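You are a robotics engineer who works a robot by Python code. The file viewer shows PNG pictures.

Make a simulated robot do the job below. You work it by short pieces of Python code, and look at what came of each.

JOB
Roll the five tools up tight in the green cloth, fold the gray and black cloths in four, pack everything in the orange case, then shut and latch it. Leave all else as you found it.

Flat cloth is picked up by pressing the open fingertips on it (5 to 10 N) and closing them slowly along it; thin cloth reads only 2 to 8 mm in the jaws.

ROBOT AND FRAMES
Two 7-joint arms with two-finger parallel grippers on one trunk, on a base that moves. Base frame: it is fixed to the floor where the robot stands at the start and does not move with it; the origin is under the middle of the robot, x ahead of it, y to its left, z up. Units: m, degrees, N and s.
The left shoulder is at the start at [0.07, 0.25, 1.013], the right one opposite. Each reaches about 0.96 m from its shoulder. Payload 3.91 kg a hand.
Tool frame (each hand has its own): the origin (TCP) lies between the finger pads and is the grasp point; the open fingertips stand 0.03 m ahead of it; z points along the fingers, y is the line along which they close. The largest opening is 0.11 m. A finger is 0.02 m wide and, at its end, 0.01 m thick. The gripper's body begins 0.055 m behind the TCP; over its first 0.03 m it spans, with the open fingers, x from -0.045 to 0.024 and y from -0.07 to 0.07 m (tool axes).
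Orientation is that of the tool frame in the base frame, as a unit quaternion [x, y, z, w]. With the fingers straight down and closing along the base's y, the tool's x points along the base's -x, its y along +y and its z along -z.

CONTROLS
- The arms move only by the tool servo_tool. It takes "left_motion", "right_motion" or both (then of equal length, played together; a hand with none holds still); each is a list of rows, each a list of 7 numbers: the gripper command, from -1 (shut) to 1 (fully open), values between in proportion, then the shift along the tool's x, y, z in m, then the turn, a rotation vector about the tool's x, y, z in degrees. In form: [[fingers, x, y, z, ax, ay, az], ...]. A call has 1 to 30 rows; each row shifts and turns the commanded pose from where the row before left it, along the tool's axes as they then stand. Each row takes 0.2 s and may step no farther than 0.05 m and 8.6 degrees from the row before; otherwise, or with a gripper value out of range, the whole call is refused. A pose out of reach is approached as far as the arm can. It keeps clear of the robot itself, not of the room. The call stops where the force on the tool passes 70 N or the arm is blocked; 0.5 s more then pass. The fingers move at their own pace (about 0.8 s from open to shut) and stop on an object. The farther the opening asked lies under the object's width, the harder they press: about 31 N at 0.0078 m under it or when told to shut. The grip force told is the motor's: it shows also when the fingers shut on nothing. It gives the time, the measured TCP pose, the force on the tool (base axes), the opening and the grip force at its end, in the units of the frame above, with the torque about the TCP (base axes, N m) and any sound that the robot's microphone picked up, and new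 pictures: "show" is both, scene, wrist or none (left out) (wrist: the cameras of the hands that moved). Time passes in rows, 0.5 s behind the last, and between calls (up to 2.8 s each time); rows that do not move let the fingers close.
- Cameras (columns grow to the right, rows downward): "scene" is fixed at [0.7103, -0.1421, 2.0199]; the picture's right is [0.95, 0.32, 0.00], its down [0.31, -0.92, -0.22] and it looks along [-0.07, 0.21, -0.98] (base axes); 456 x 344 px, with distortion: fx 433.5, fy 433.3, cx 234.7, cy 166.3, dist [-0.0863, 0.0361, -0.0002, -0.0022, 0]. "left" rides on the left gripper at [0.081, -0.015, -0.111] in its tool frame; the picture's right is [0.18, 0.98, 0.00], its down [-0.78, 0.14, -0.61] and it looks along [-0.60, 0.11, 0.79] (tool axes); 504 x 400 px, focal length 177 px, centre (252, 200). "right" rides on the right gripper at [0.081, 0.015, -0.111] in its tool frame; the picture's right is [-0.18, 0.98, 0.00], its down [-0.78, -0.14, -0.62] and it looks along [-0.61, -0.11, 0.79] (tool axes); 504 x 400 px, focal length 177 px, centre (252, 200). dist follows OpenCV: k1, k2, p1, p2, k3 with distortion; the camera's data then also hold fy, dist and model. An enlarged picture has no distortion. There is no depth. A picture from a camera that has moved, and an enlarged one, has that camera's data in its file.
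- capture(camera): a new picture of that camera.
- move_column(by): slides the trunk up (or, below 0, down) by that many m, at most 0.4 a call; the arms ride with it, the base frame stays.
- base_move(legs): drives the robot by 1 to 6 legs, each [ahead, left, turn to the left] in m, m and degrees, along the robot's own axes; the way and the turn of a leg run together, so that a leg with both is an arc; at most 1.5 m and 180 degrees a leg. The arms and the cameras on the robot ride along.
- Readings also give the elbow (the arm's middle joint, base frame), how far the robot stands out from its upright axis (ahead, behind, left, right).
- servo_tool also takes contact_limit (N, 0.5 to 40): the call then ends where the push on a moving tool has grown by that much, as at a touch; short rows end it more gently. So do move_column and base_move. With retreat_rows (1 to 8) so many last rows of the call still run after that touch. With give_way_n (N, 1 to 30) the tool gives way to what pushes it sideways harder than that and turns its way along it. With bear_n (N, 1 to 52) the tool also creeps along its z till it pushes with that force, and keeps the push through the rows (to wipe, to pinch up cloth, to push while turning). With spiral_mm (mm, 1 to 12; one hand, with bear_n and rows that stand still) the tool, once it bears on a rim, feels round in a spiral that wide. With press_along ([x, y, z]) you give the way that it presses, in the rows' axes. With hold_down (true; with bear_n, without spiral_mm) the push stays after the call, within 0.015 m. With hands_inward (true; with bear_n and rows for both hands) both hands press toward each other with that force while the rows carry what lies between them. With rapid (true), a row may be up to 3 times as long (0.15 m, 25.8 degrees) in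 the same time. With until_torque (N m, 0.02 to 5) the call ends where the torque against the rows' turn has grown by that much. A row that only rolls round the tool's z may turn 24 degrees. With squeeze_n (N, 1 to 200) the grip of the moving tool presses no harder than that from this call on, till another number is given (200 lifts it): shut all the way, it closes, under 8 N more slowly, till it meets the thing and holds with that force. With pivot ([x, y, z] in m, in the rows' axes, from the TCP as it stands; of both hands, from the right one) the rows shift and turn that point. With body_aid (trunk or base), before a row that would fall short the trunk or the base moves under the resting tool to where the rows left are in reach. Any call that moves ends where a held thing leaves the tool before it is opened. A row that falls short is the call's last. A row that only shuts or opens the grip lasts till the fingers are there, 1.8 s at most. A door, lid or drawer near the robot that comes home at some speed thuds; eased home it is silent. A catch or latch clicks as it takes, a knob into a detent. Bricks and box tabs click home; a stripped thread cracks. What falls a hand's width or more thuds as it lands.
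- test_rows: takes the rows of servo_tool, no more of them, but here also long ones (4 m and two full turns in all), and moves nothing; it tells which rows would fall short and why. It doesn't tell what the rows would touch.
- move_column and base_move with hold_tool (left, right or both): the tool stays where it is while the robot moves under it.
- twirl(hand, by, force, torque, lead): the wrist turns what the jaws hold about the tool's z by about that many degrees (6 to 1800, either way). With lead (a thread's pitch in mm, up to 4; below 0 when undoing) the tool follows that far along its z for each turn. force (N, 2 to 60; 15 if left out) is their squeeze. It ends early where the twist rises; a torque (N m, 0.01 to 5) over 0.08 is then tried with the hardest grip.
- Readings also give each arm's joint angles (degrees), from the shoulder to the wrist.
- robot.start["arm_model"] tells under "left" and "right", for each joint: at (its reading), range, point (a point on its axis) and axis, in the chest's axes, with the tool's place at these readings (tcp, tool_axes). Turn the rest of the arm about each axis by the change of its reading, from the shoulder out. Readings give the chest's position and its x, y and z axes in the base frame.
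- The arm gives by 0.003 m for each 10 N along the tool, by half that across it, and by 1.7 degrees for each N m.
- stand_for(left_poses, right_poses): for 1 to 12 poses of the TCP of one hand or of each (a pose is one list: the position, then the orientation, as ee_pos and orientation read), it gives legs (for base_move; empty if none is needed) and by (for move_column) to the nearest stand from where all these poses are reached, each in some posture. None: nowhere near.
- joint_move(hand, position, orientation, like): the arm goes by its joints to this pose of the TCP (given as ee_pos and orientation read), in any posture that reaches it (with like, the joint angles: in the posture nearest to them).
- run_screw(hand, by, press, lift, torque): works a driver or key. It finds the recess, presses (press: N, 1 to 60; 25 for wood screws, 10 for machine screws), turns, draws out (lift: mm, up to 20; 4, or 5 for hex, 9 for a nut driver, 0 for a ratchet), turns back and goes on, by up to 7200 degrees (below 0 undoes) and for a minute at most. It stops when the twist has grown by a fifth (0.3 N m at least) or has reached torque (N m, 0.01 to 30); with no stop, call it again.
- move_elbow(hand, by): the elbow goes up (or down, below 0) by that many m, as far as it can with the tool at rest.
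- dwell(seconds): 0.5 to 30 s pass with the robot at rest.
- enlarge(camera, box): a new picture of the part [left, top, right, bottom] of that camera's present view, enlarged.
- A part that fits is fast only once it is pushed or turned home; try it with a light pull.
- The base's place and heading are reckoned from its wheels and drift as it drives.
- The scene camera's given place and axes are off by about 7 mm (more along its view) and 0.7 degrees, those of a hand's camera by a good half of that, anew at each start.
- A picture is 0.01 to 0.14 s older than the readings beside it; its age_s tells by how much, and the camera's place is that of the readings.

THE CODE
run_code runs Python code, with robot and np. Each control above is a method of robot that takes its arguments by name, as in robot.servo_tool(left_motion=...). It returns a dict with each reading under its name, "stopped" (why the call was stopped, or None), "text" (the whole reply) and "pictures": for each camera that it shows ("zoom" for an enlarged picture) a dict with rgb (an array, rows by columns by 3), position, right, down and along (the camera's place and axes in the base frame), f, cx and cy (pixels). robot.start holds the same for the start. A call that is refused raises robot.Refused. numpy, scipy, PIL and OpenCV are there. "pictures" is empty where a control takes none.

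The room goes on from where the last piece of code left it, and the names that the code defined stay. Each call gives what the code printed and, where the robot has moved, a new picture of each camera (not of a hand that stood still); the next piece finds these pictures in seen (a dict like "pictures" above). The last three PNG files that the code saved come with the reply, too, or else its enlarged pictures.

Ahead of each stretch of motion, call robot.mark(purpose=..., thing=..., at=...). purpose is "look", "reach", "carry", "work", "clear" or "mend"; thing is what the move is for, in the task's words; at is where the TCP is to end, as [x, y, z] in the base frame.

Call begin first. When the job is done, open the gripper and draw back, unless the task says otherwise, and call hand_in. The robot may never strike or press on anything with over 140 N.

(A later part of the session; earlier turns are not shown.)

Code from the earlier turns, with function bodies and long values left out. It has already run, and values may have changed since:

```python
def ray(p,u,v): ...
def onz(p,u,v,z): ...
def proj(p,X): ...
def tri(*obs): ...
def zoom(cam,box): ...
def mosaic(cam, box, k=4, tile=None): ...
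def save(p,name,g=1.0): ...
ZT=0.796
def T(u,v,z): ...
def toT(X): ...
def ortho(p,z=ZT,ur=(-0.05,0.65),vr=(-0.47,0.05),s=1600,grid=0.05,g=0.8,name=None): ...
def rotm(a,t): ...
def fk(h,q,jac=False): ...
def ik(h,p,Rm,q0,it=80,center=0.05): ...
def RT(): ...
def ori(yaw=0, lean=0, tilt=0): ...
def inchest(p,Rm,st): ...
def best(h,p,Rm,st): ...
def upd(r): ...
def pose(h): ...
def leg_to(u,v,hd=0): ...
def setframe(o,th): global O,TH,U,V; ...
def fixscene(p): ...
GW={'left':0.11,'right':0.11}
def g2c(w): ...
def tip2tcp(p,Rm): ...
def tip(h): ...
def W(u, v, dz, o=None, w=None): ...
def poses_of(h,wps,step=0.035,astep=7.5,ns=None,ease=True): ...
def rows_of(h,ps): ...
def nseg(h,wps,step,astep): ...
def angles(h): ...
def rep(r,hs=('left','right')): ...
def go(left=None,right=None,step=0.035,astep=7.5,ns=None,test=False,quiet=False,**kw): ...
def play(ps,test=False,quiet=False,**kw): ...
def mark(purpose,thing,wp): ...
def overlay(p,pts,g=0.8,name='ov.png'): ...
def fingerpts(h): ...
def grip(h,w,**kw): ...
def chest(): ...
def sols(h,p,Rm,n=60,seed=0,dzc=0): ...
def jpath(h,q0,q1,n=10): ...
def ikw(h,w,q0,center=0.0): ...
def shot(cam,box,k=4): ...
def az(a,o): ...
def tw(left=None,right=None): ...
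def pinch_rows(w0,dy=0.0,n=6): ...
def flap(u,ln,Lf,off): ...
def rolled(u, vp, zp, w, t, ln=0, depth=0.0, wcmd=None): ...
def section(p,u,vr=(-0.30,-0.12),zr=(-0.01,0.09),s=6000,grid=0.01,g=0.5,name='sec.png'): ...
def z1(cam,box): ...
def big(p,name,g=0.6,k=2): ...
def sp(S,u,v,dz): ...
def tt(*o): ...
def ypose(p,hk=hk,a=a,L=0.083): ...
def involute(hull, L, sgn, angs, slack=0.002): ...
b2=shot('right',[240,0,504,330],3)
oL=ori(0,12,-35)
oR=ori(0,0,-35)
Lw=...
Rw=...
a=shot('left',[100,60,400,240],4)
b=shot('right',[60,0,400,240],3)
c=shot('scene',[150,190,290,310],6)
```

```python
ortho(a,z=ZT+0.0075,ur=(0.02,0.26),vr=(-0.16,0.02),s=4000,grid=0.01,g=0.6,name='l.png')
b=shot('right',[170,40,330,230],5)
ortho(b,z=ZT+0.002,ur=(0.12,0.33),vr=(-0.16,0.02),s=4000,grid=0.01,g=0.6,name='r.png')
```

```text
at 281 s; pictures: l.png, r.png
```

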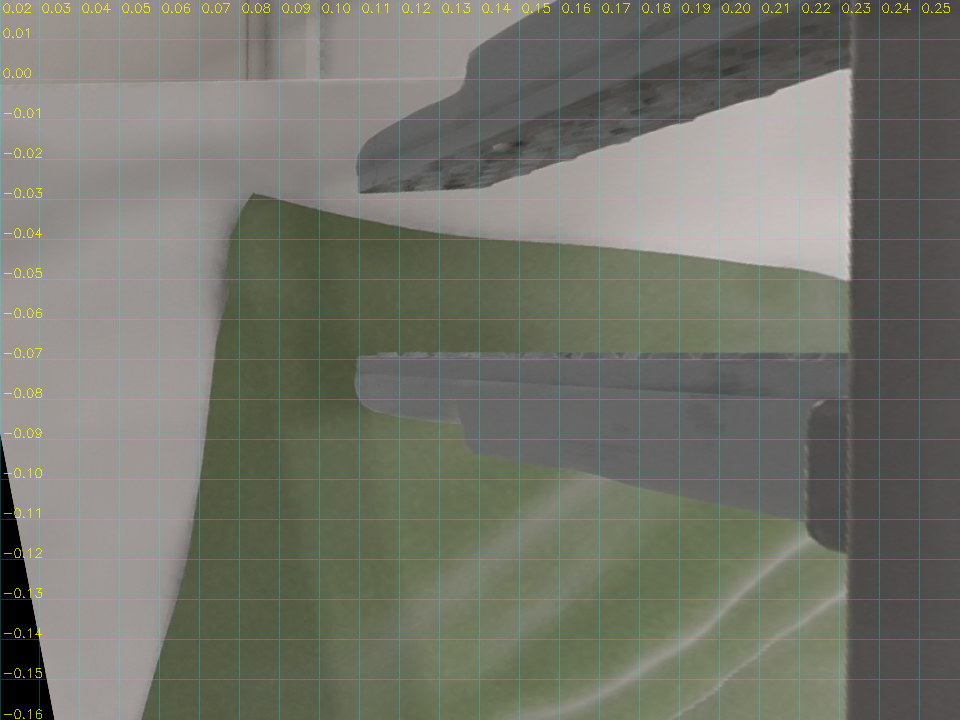

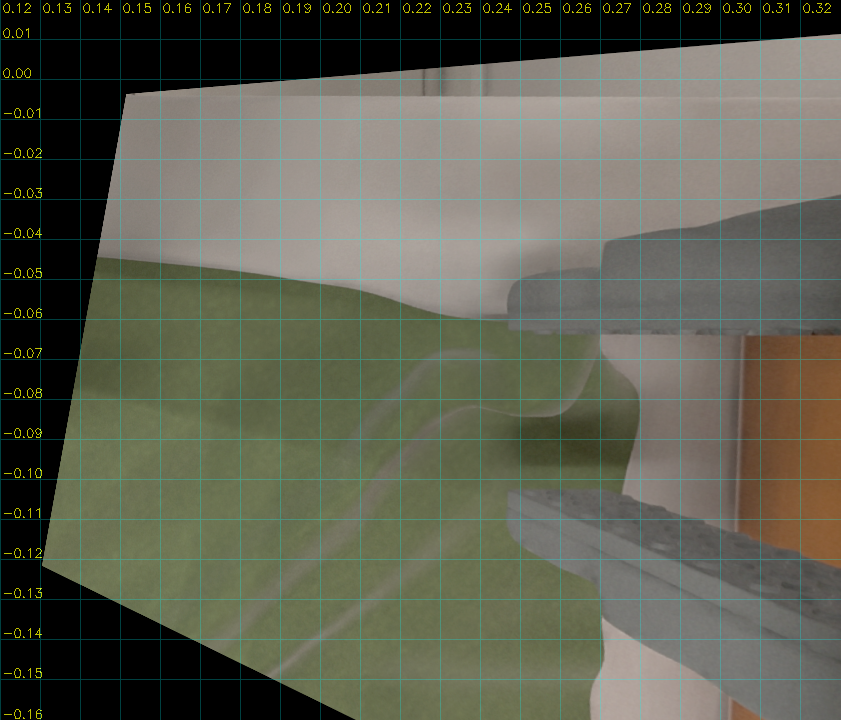

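```python
oL=ori(0,12,0); oR=ori(0,0,0)
Lw=[W(0.095,-0.051,0.0135,oL,0.03)]; Rw=[W(0.241,-0.079,0.006,oR,0.03)]
mark('reach','green cloth',Lw[-1])
go(left=Lw,right=Rw,ns=[3])
still=[[g2c(0.03),0,0,0,0,0,0]]*3
r=upd(robot.servo_tool(left_motion=still,right_motion=still,bear_n=6)); rep(r)
r=upd(robot.servo_tool(left_motion=pinch_rows(0.03,-0.7),right_motion=pinch_rows(0.03,-0.7),bear_n=6,squeeze_n=20)); GW['left']=GW['right']=0.0; rep(r)
a=shot('left',[190,110,320,220],6); save(a,'l.png',0.6)
b=shot('right',[190,110,320,220],6); save(b,'r.png',0.6)
```

```text
t 281.6 stopped: None
  left tip [ 0.0948 -0.0517] dz 0.0132 z [ 0.21  0.   -0.98] y [0.01 1.   0.  ] w 0.0297 gf 0.1 F [-0.6 -0.2 -0.1] q [87, 34, -120, 126, -125, 69, -78] elb [0.07 0.28 1.18]
  right tip [ 0.241  -0.0783] dz 0.0061 z [-0.  0. -1.] y [-0.  1.  0.] w 0.03 gf 0.0 F [0.3 0.3 0.2] q [76, 2, -99, 73, 79, -77, 73] elb [ 0.11 -0.42  1.11]
  > left joints allow a turn about the tool's z of: [110.0, -300.0]
  > right joints allow a turn about the tool's z of: [100.0, -240.0]
t 282.5 stopped: None
  left tip [ 0.0958 -0.0513] dz 0.0095 z [ 0.21  0.   -0.98] y [0.01 1.   0.  ] w 0.0297 gf 0.0 F [-1.   0.7  4.1] q [86, 34, -120, 125, -126, 68, -78] elb [0.07 0.28 1.18]
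  right tip [ 0.2408 -0.0791] dz 0.0012 z [ 0.  0. -1.] y [-0.  1.  0.] w 0.03 gf 0.4 F [ 0.2 -0.2  5.4] q [76, 2, -99, 72, 79, -76, 73] elb [ 0.11 -0.42  1.11]
  > left joints allow a turn about the tool's z of: [110.0, -300.0]
  > right joints allow a turn about the tool's z of: [100.0, -240.0]
t 285.3 stopped: None
  left tip [ 0.0957 -0.062 ] dz 0.0095 z [ 0.21  0.   -0.98] y [0. 1. 0.] w 0.0021 gf 18.6 F [-0.1  0.9  7.4] q [86, 32, -120, 124, -125, 69, -77] elb [0.08 0.27 1.18]
  right tip [ 0.2405 -0.089 ] dz 0.0012 z [ 0.  0. -1.] y [-0.  1.  0.] w 0.0021 gf 18.8 F [-0.7  1.5  4.3] q [76, 3, -99, 74, 78, -76, 73] elb [ 0.11 -0.43  1.11]
  > left joints allow a turn about the tool's z of: [110.0, -300.0]
  > right joints allow a turn about the tool's z of: [100.0, -240.0]
at 285 s; pictures: scene, right, left, l.png, r.png
```

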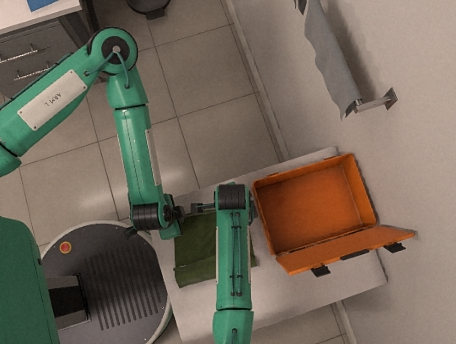

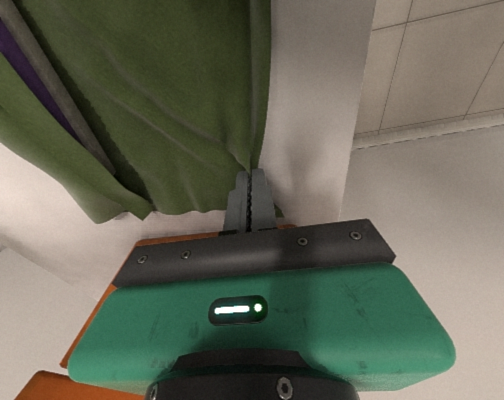

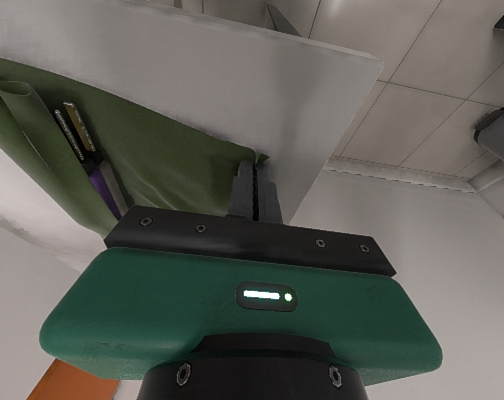

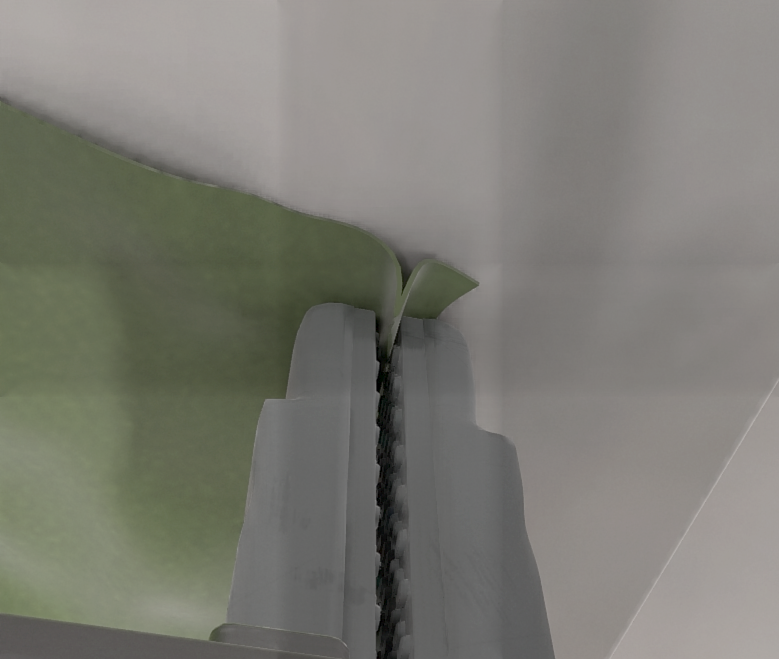

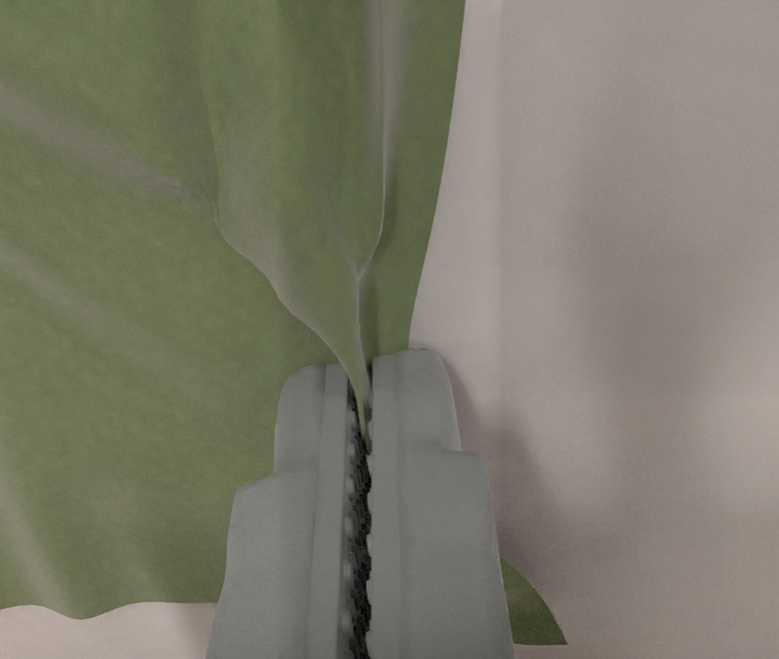

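```python
hull2=[(-0.203,0.001),(-0.2035,0.0285),(-0.221,0.037),(-0.2365,0.0365),(-0.2505,0.0155),(-0.2515,0.002)]
angs=[8,22,38,55,72,90,108,126,144]
PL=involute(hull2,0.143,-1,angs,slack=0.002); PR=involute(hull2,0.1145,-1,angs,slack=0.002)
print(np.round(PL,4),np.round(PR,4))
uL=np.interp(angs,[0,90],[0.0957,0.071]); uR=np.interp(angs,[0,90],[0.2405,0.218]); tl=np.interp(angs,[0,40,144],[0,0,28])
Lw=[W(u,p[0],p[1]+0.0075,ori(0,12,t),0.0) for u,p,t in zip(uL,PL,tl)]
Rw=[W(u,p[0],p[1],ori(0,0,t),0.0) for u,p,t in zip(uR,PR,tl)]
tw(Lw,Rw)
```

```text
[[-0.0634  0.0206]
 [-0.0723  0.0538]
 [-0.0919  0.0878]
 [-0.1221  0.1165]
 [-0.1594  0.1351]
 [-0.203   0.142 ]
 [-0.2386  0.1364]
 [-0.2702  0.1203]
 [-0.2953  0.0952]] [[-0.0916  0.0167]
 [-0.0987  0.0431]
 [-0.1143  0.0703]
 [-0.1385  0.0932]
 [-0.1682  0.108 ]
 [-0.203   0.1135]
 [-0.2298  0.1093]
 [-0.2535  0.0973]
 [-0.2723  0.0785]]
every row is in reach
at 285 s; pictures: scene
```

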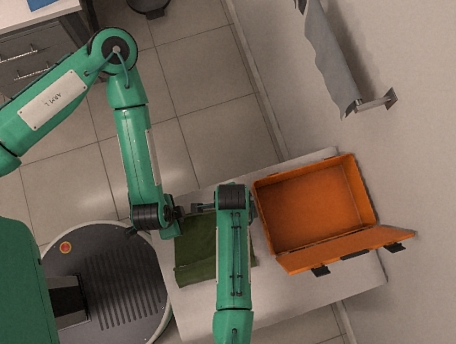

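```python
Lw=[W(u,p[0],p[1]+0.0075,ori(0,12+3*min(1,i/2),t),0.0) for i,(u,p,t) in enumerate(zip(uL,PL,tl))]
mark('work','green cloth',Lw[-1])
go(left=Lw,right=Rw,ns=[2]*len(Lw))
a=shot('left',[150,60,400,260],4); save(a,'l.png',0.6)
b=shot('right',[150,0,400,260],4); save(b,'r.png',0.6)
c=shot('scene',[150,210,290,330],6); save(c,'s.png',0.7)
```

```text
t 289.4 stopped: None
  left tip [ 0.0721 -0.2972] dz 0.1001 z [ 0.26  0.45 -0.85] y [-0.    0.88  0.47] w 0.0021 gf 19.1 F [ 2.  -0.7 -1.3] q [93, -18, -111, 92, -94, 99, -74] elb [ 0.1  -0.06  1.22]
  right tip [ 0.2186 -0.2752] dz 0.0764 z [ 0.    0.47 -0.88] y [-0.    0.88  0.47] w 0.0021 gf 18.4 F [-2.8 -0.3  0.7] q [71, 43, -86, 103, 90, -60, 55] elb [ 0.01 -0.68  1.11]
  > left joints allow a turn about the tool's z of: [90.0, -250.0]
  > right joints allow a turn about the tool's z of: [110.0, -220.0]
at 290 s; pictures: scene, right, left, l.png, r.png, s.png
```

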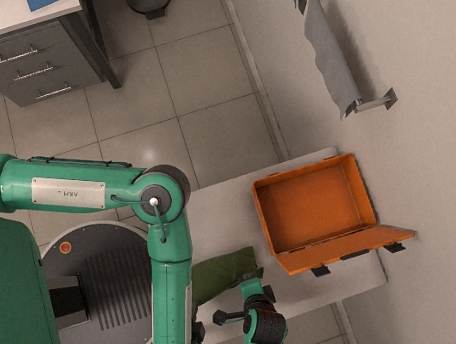

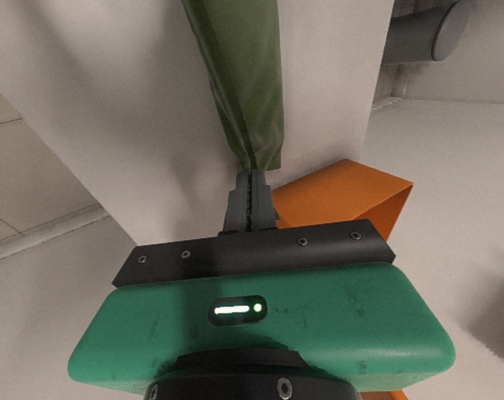

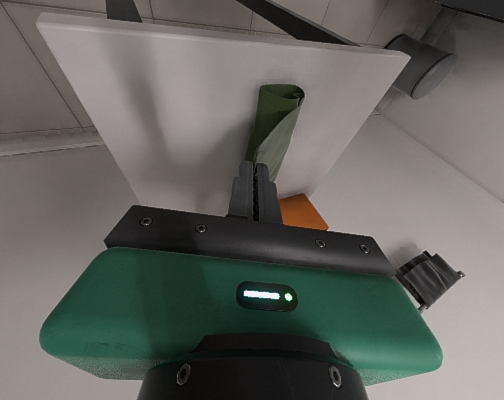

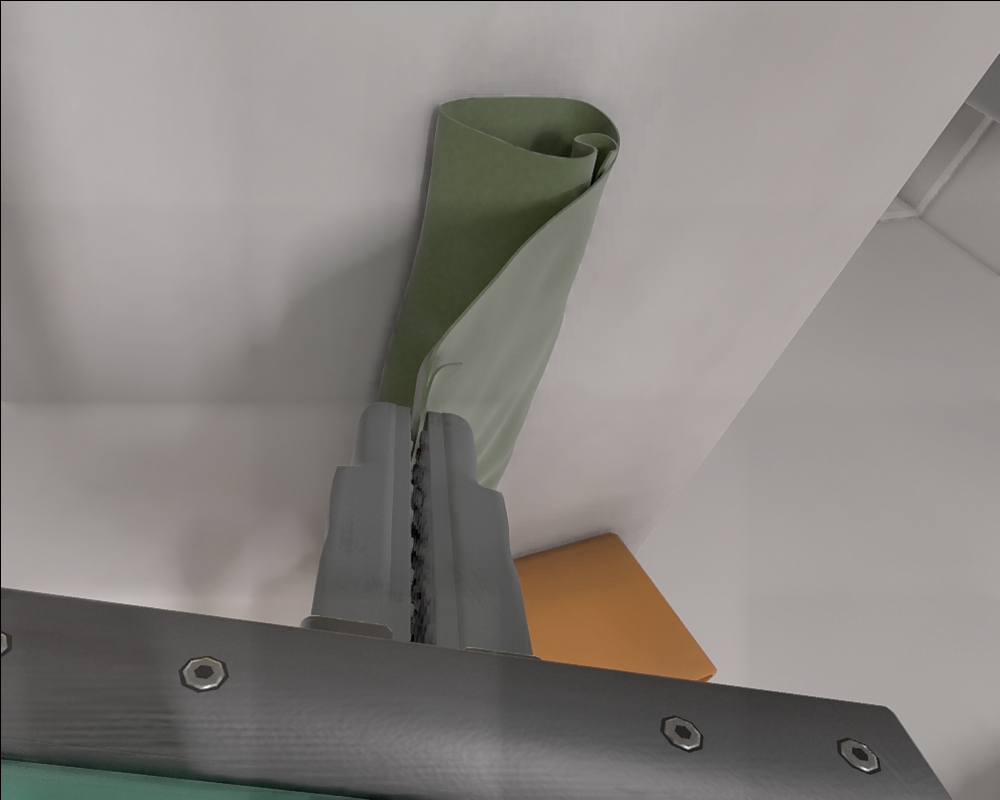

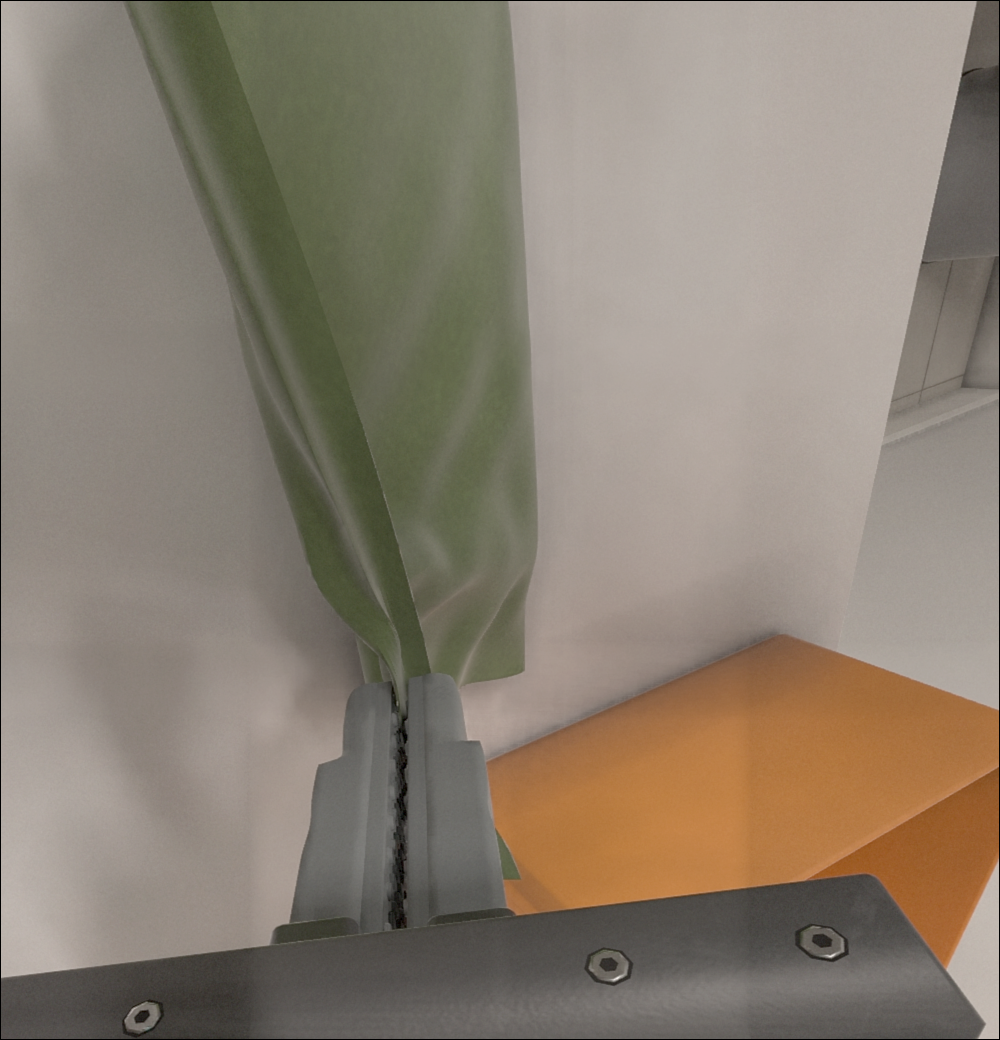

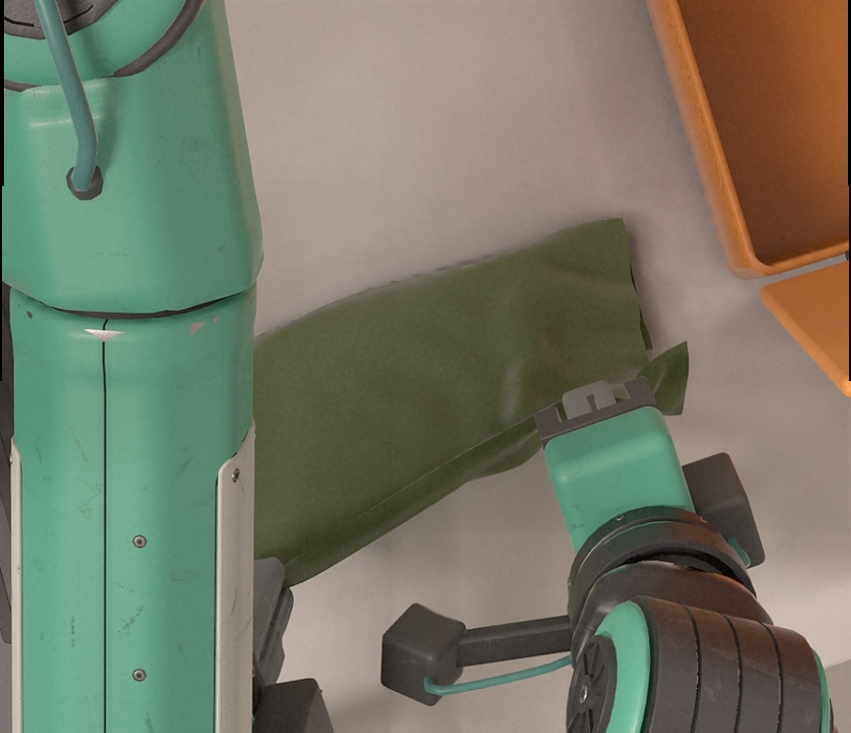

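```python
ortho(c,z=ZT+0.02,ur=(0.0,0.32),vr=(-0.33,-0.15),s=3200,grid=0.01,g=0.6,name='s.png')
ortho(b,z=ZT+0.002,ur=(0.08,0.32),vr=(-0.30,-0.14),s=4000,grid=0.01,g=0.6,name='r.png')
a2=z1('left',[240,70,330,140]); section(a2,0.04,vr=(-0.29,-0.17),zr=(-0.02,0.08),name='l.png')
```

```text
at 290 s; pictures: s.png, r.png, l.png
```

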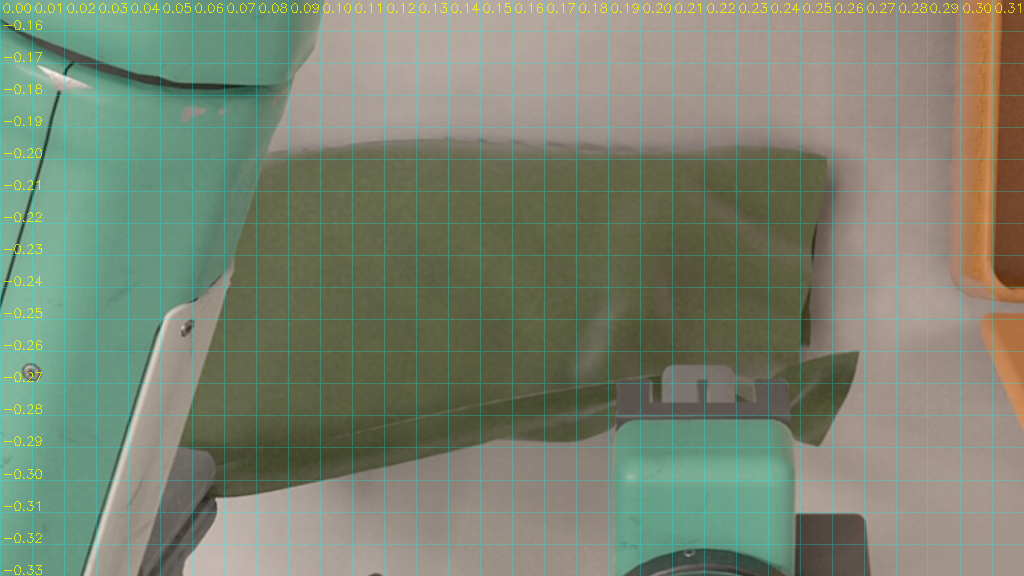

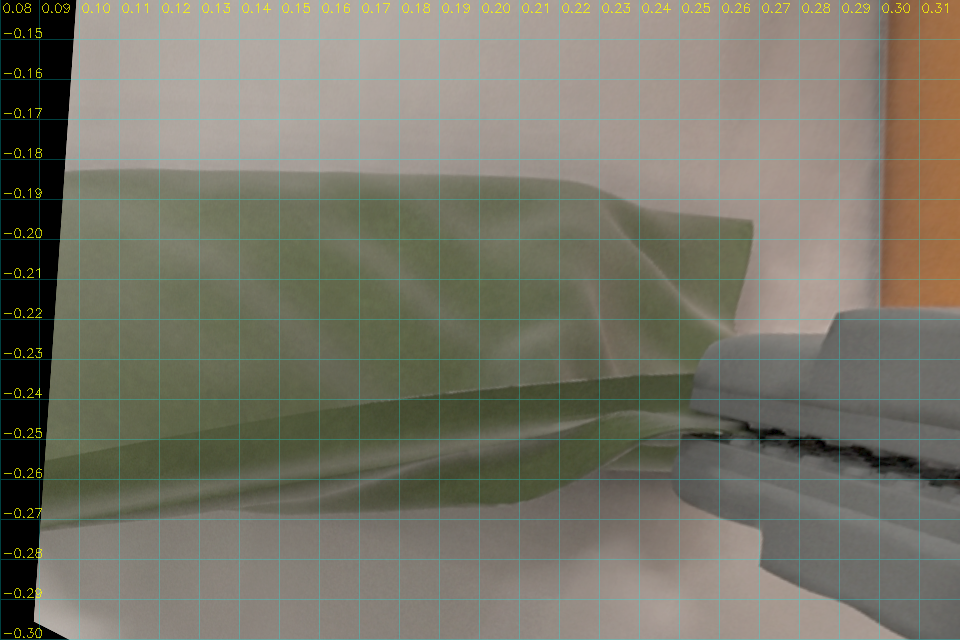

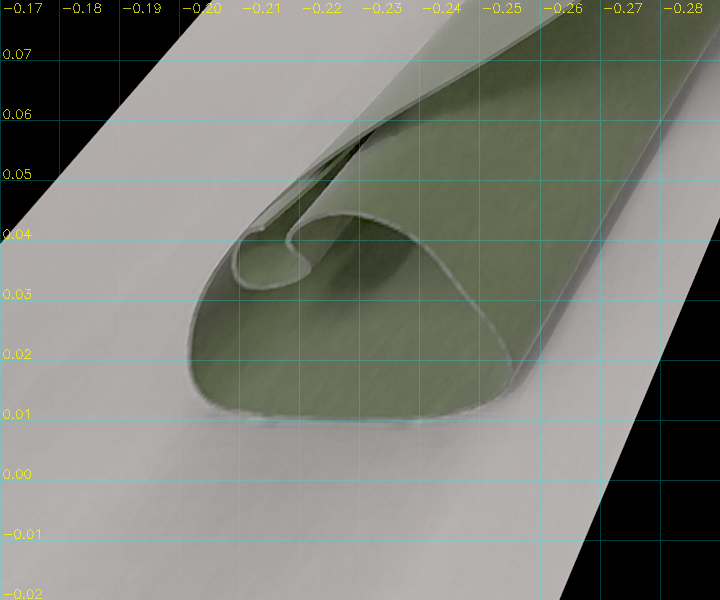

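```python
angs=[160,174]
PL=involute(hull2,0.149,-1,angs,slack=0.002); PR=involute(hull2,0.1245,-1,angs,slack=0.002)
print(np.round(PL,4),np.round(PR,4))
Lw=[W(0.073,p[0],p[1]+0.0075,ori(0,15,t),0.0) for p,t in zip(PL,[33,36])]
Rw=[W(0.218,p[0],p[1],ori(0,0,t),0.0) for p,t in zip(PR,[33,36])]
tw(Lw,Rw)
mark('work','green cloth',Lw[-1])
go(left=Lw,right=Rw,ns=[3,3])
a2=z1('left',[240,70,340,150]); section(a2,0.04,vr=(-0.31,-0.17),zr=(-0.02,0.08),name='l.png')
b=shot('right',[150,0,400,260],4); save(b,'r.png',0.6)
c=shot('scene',[150,210,290,330],6); ortho(c,z=ZT+0.02,ur=(0.0,0.32),vr=(-0.35,-0.15),s=3200,grid=0.01,g=0.6,name='s.png')
```

```text
[[-0.315   0.0712]
 [-0.3205  0.0475]] [[-0.292   0.0628]
 [-0.2961  0.0449]]
every row is in reach
t 292.1 stopped: None
  left tip [ 0.0725 -0.3175] dz 0.0546 z [ 0.26  0.57 -0.78] y [0.   0.81 0.59] w 0.0021 gf 19.5 F [ 0.7 -0.2 -0.3] q [81, -23, -112, 79, -101, 109, -80] elb [ 0.08 -0.1   1.15]
  right tip [ 0.2178 -0.2926] dz 0.0444 z [-0.    0.59 -0.81] y [-0.    0.81  0.59] w 0.0021 gf 19.0 F [-1.4 -0.2 -0.2] q [64, 47, -84, 100, 96, -54, 43] elb [-0.02 -0.7   1.09]
  > left joints allow a turn about the tool's z of: [90.0, -250.0]
  > right joints allow a turn about the tool's z of: [130.0, -210.0]
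at 292 s; pictures: scene, right, left, l.png, r.png, s.png
```

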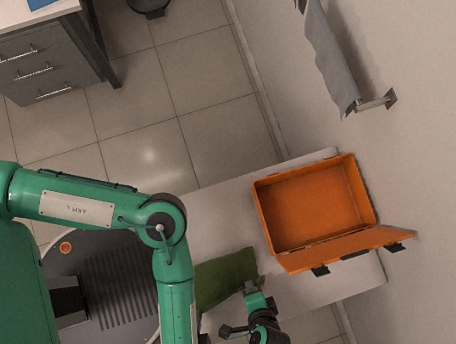

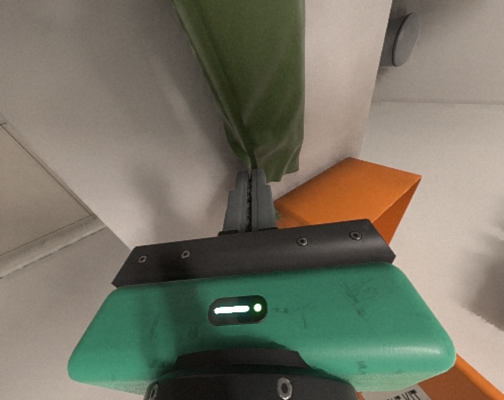

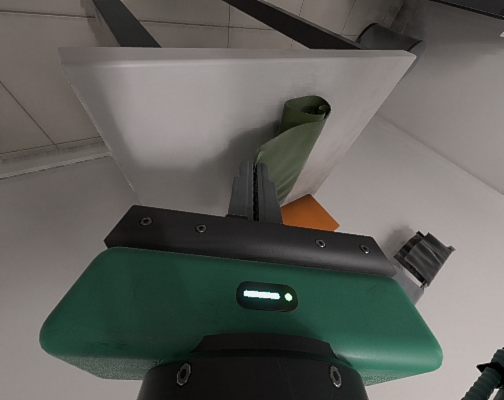

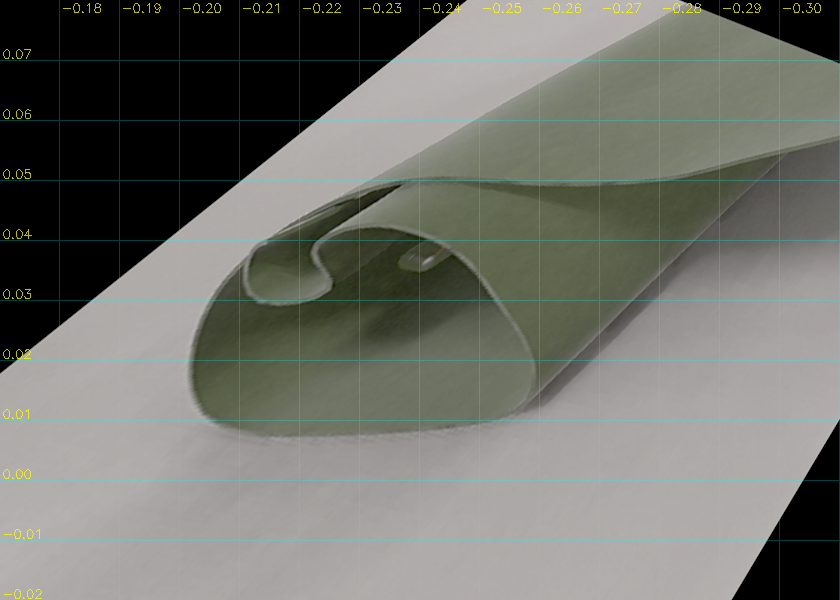

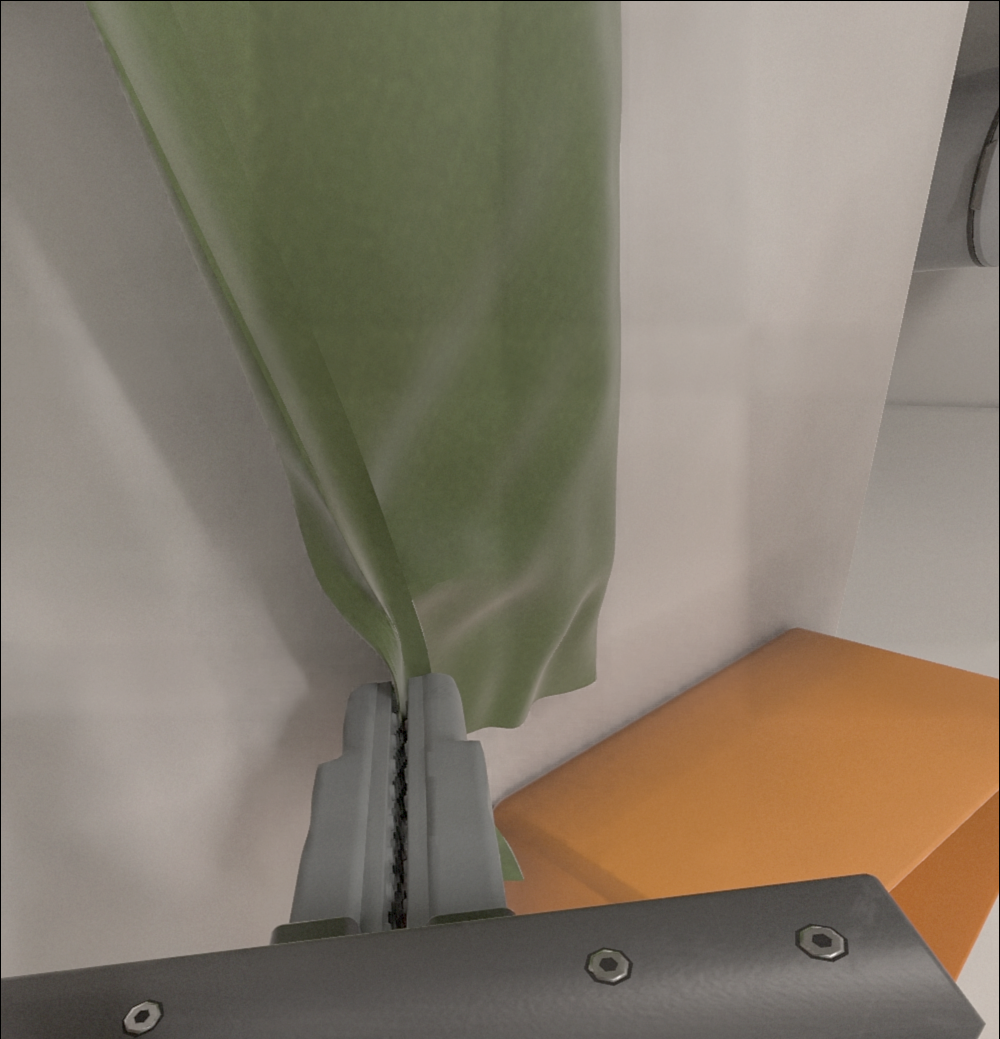

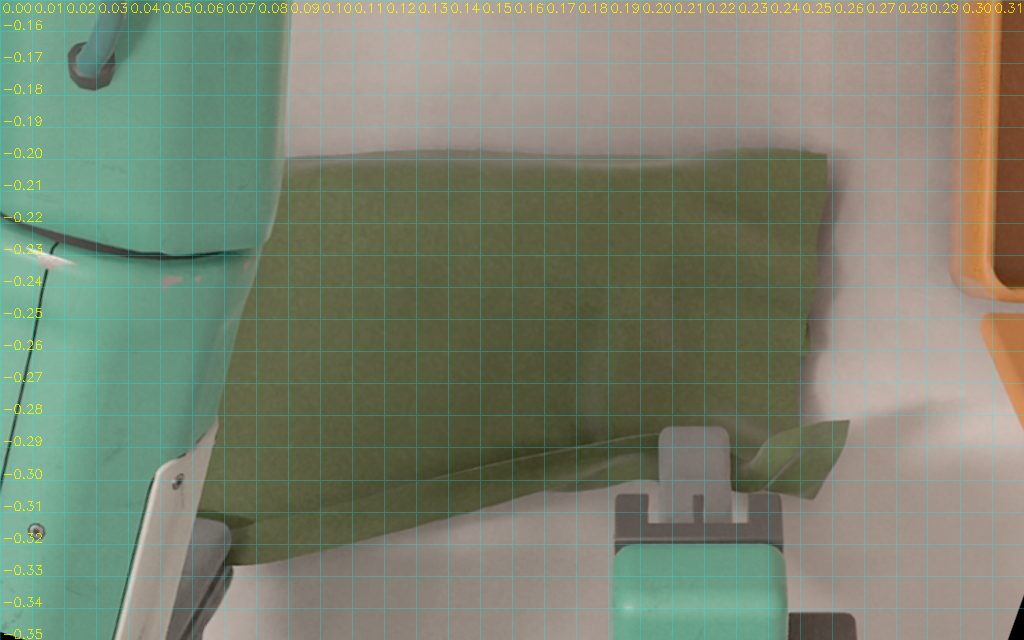

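```python
Lw=[W(0.073,-0.3205,0.030+0.0075,ori(0,15,36),0.0),W(0.073,-0.3175,0.013+0.0075,ori(0,15,36),0.0)]
Rw=[W(0.218,-0.3005,0.030,ori(0,0,36),0.0),W(0.218,-0.2975,0.013,ori(0,0,36),0.0)]
tw(Lw,Rw)
mark('work','green cloth',Lw[-1])
go(left=Lw,right=Rw,ns=[3,3])
a2=z1('left',[260,80,370,165]); section(a2,0.04,vr=(-0.31,-0.17),zr=(-0.02,0.08),name='l.png')
b=shot('right',[150,0,400,260],4); save(b,'r.png',0.6)
c=shot('scene',[150,210,290,330],6); ortho(c,z=ZT+0.02,ur=(0.0,0.32),vr=(-0.35,-0.15),s=3200,grid=0.01,g=0.6,name='s.png')
```

```text
every row is in reach
t 293.7 stopped: None
  left tip [ 0.0728 -0.3176] dz 0.0205 z [ 0.26  0.57 -0.78] y [-0.    0.81  0.59] w 0.0021 gf 19.0 F [-0.  -0.4 -0.3] q [77, -23, -114, 76, -105, 108, -81] elb [ 0.08 -0.1   1.12]
  right tip [ 0.2176 -0.2977] dz 0.0135 z [-0.    0.59 -0.81] y [-0.    0.81  0.59] w 0.0021 gf 18.5 F [-0.9  0.   0.1] q [61, 46, -84, 98, 95, -52, 40] elb [-0.02 -0.7   1.07]
  > left joints allow a turn about the tool's z of: [0.0, -250.0]
  > right joints allow a turn about the tool's z of: [130.0, -210.0]
at 294 s; pictures: scene, right, left, l.png, r.png, s.png
```

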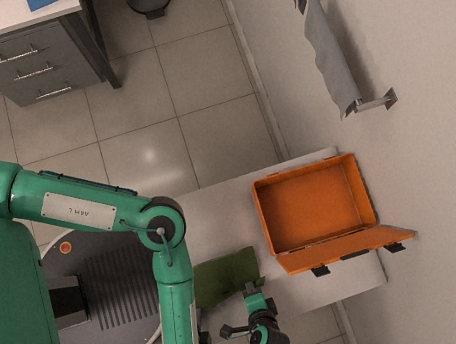

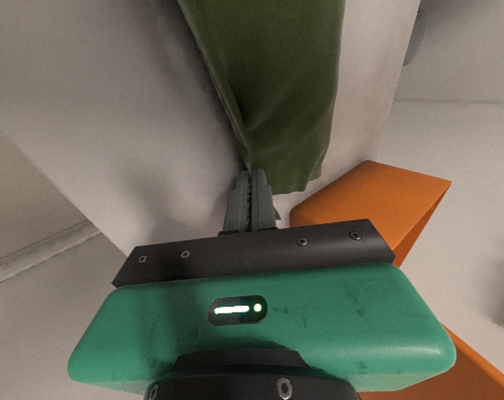

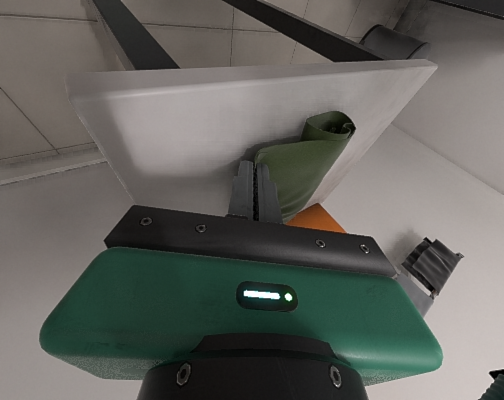

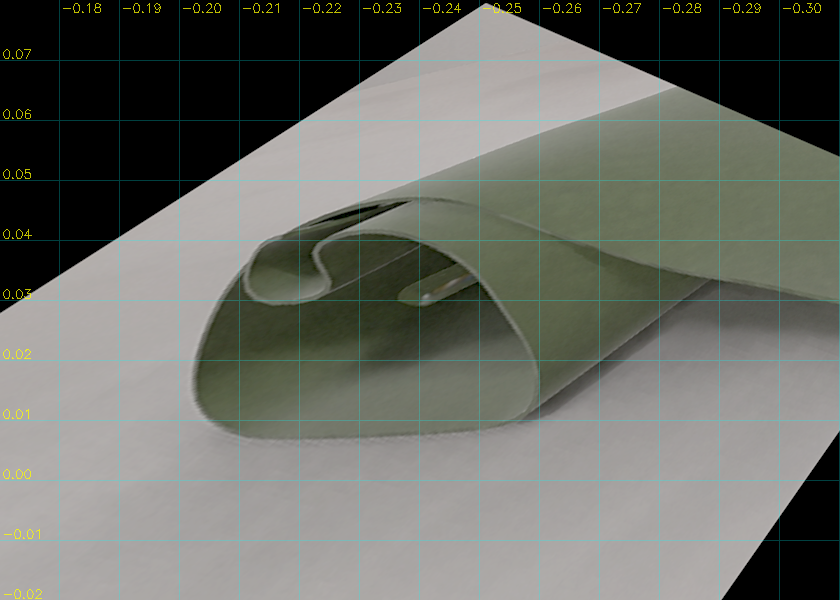

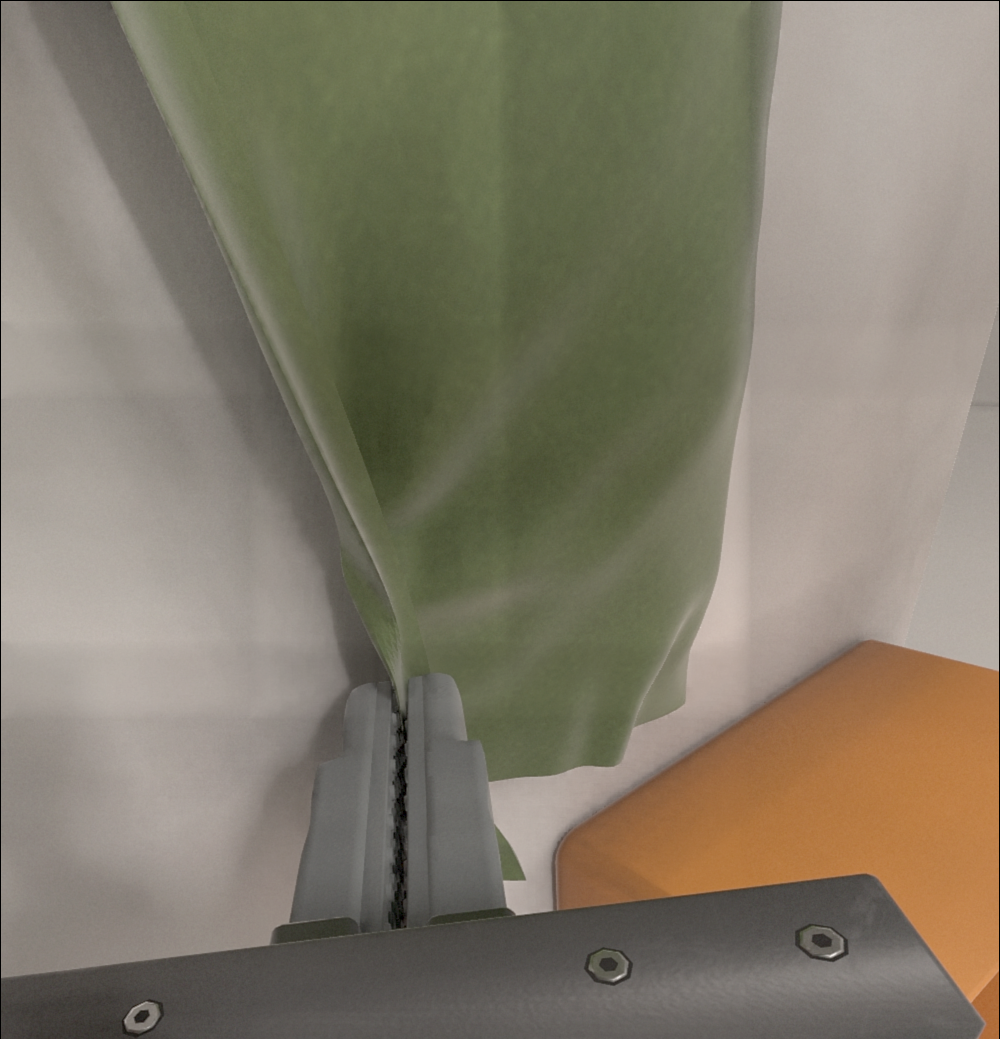

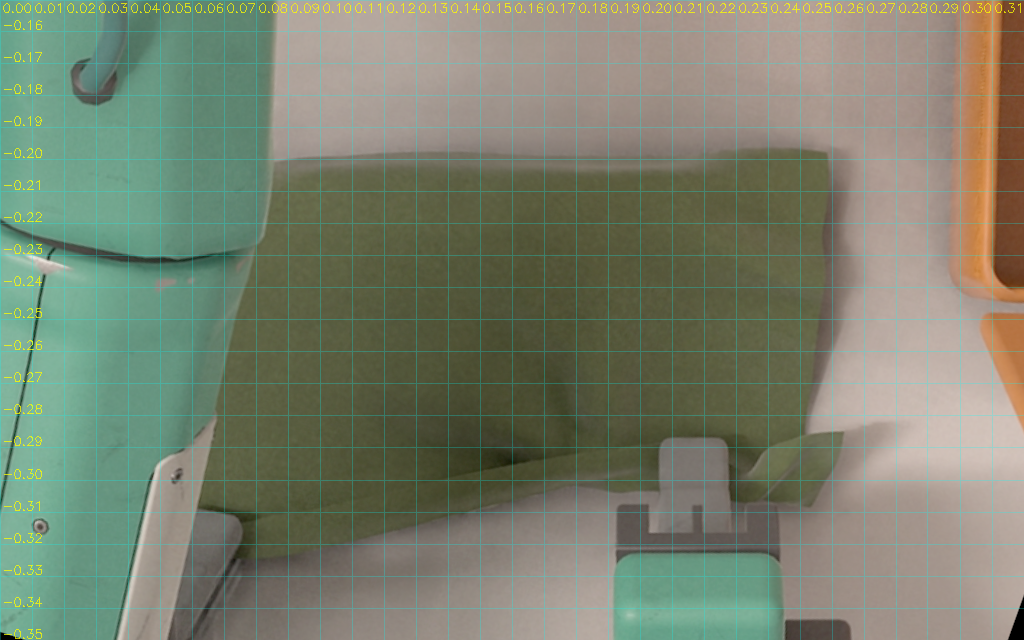

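```python
oL=ori(0,15,36); oR=ori(0,0,36)
Lw=[W(0.073,-0.3176,0.0215,oL,0.014),W(0.073,-0.3176,0.0215,oL,0.014),W(0.071,-0.345,0.030,oL,0.018),W(0.06,-0.335,0.09,ori(0,15,22),0.02),W(0.04,-0.19,0.15,ori(0,15,5),0.02),W(0.04,-0.01,0.16,ori(0,15,-12),0.02)]
Rw=[W(0.2176,-0.2977,0.0145,oR,0.014),W(0.2176,-0.2977,0.0145,oR,0.014),W(0.2176,-0.325,0.023,oR,0.018),W(0.2176,-0.325,0.06,ori(0,0,28),0.03),W(0.21,-0.30,0.085,ori(0,0,15),0.06),W(0.155,-0.229,0.07,ori(0,0,0),0.085)]
tw(Lw,Rw)
mark('clear','green cloth',Lw[-1])
go(left=Lw[:4],right=Rw[:4],ns=[2,2,2,3],quiet=True)
mark('reach','rolled green cloth',Rw[-1])
go(left=Lw[4:],right=Rw[4:],ns=[5,5])
a=shot('left',[0,0,260,220],4); save(a,'l.png',0.6)
b=shot('right',[130,0,380,240],4); save(b,'r.png',0.6)
c=shot('scene',[150,210,290,330],6); ortho(c,z=ZT+0.02,ur=(0.0,0.32),vr=(-0.35,-0.15),s=3200,grid=0.01,g=0.6,name='s.png')
```

```text
left hand would fall short: row 3, 6 (row 3: the arm would meet the robot's body; short by 0.029 m and 0.0 degrees; the last pose is in reach with the trunk moved by 0.1 m; with body_aid the robot looks for a place from which the rows are in reach)
t 298.1 stopped: None
  left tip [ 0.0413 -0.0535] dz 0.1573 z [ 0.25 -0.13 -0.96] y [ 0.    0.99 -0.14] w 0.0201 gf 0.1 F [-0.8 -0.2 -0.1] q [89, 44, -100, 144, -115, 80, -76] elb [0.03 0.34 1.21]
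  right tip [ 0.1663 -0.2443] dz 0.0723 z [ 0.    0.05 -1.  ] y [-0.    1.    0.05] w 0.0801 gf 0.1 F [ 0.   0.  -0.1] q [79, 31, -95, 109, 77, -80, 78] elb [ 0.07 -0.61  1.14]
  > left hand out of reach, approached as far as the arm can: row 9 (row 9: joint 4 at its end (1 is at the shoulder); short by 0.009 m and 1.0 degrees)
  > left joints allow a turn about the tool's z of: [120.0, -270.0]
  > right joints allow a turn about the tool's z of: [110.0, -250.0]
at 298 s; pictures: scene, right, left, l.png, r.png, s.png
```

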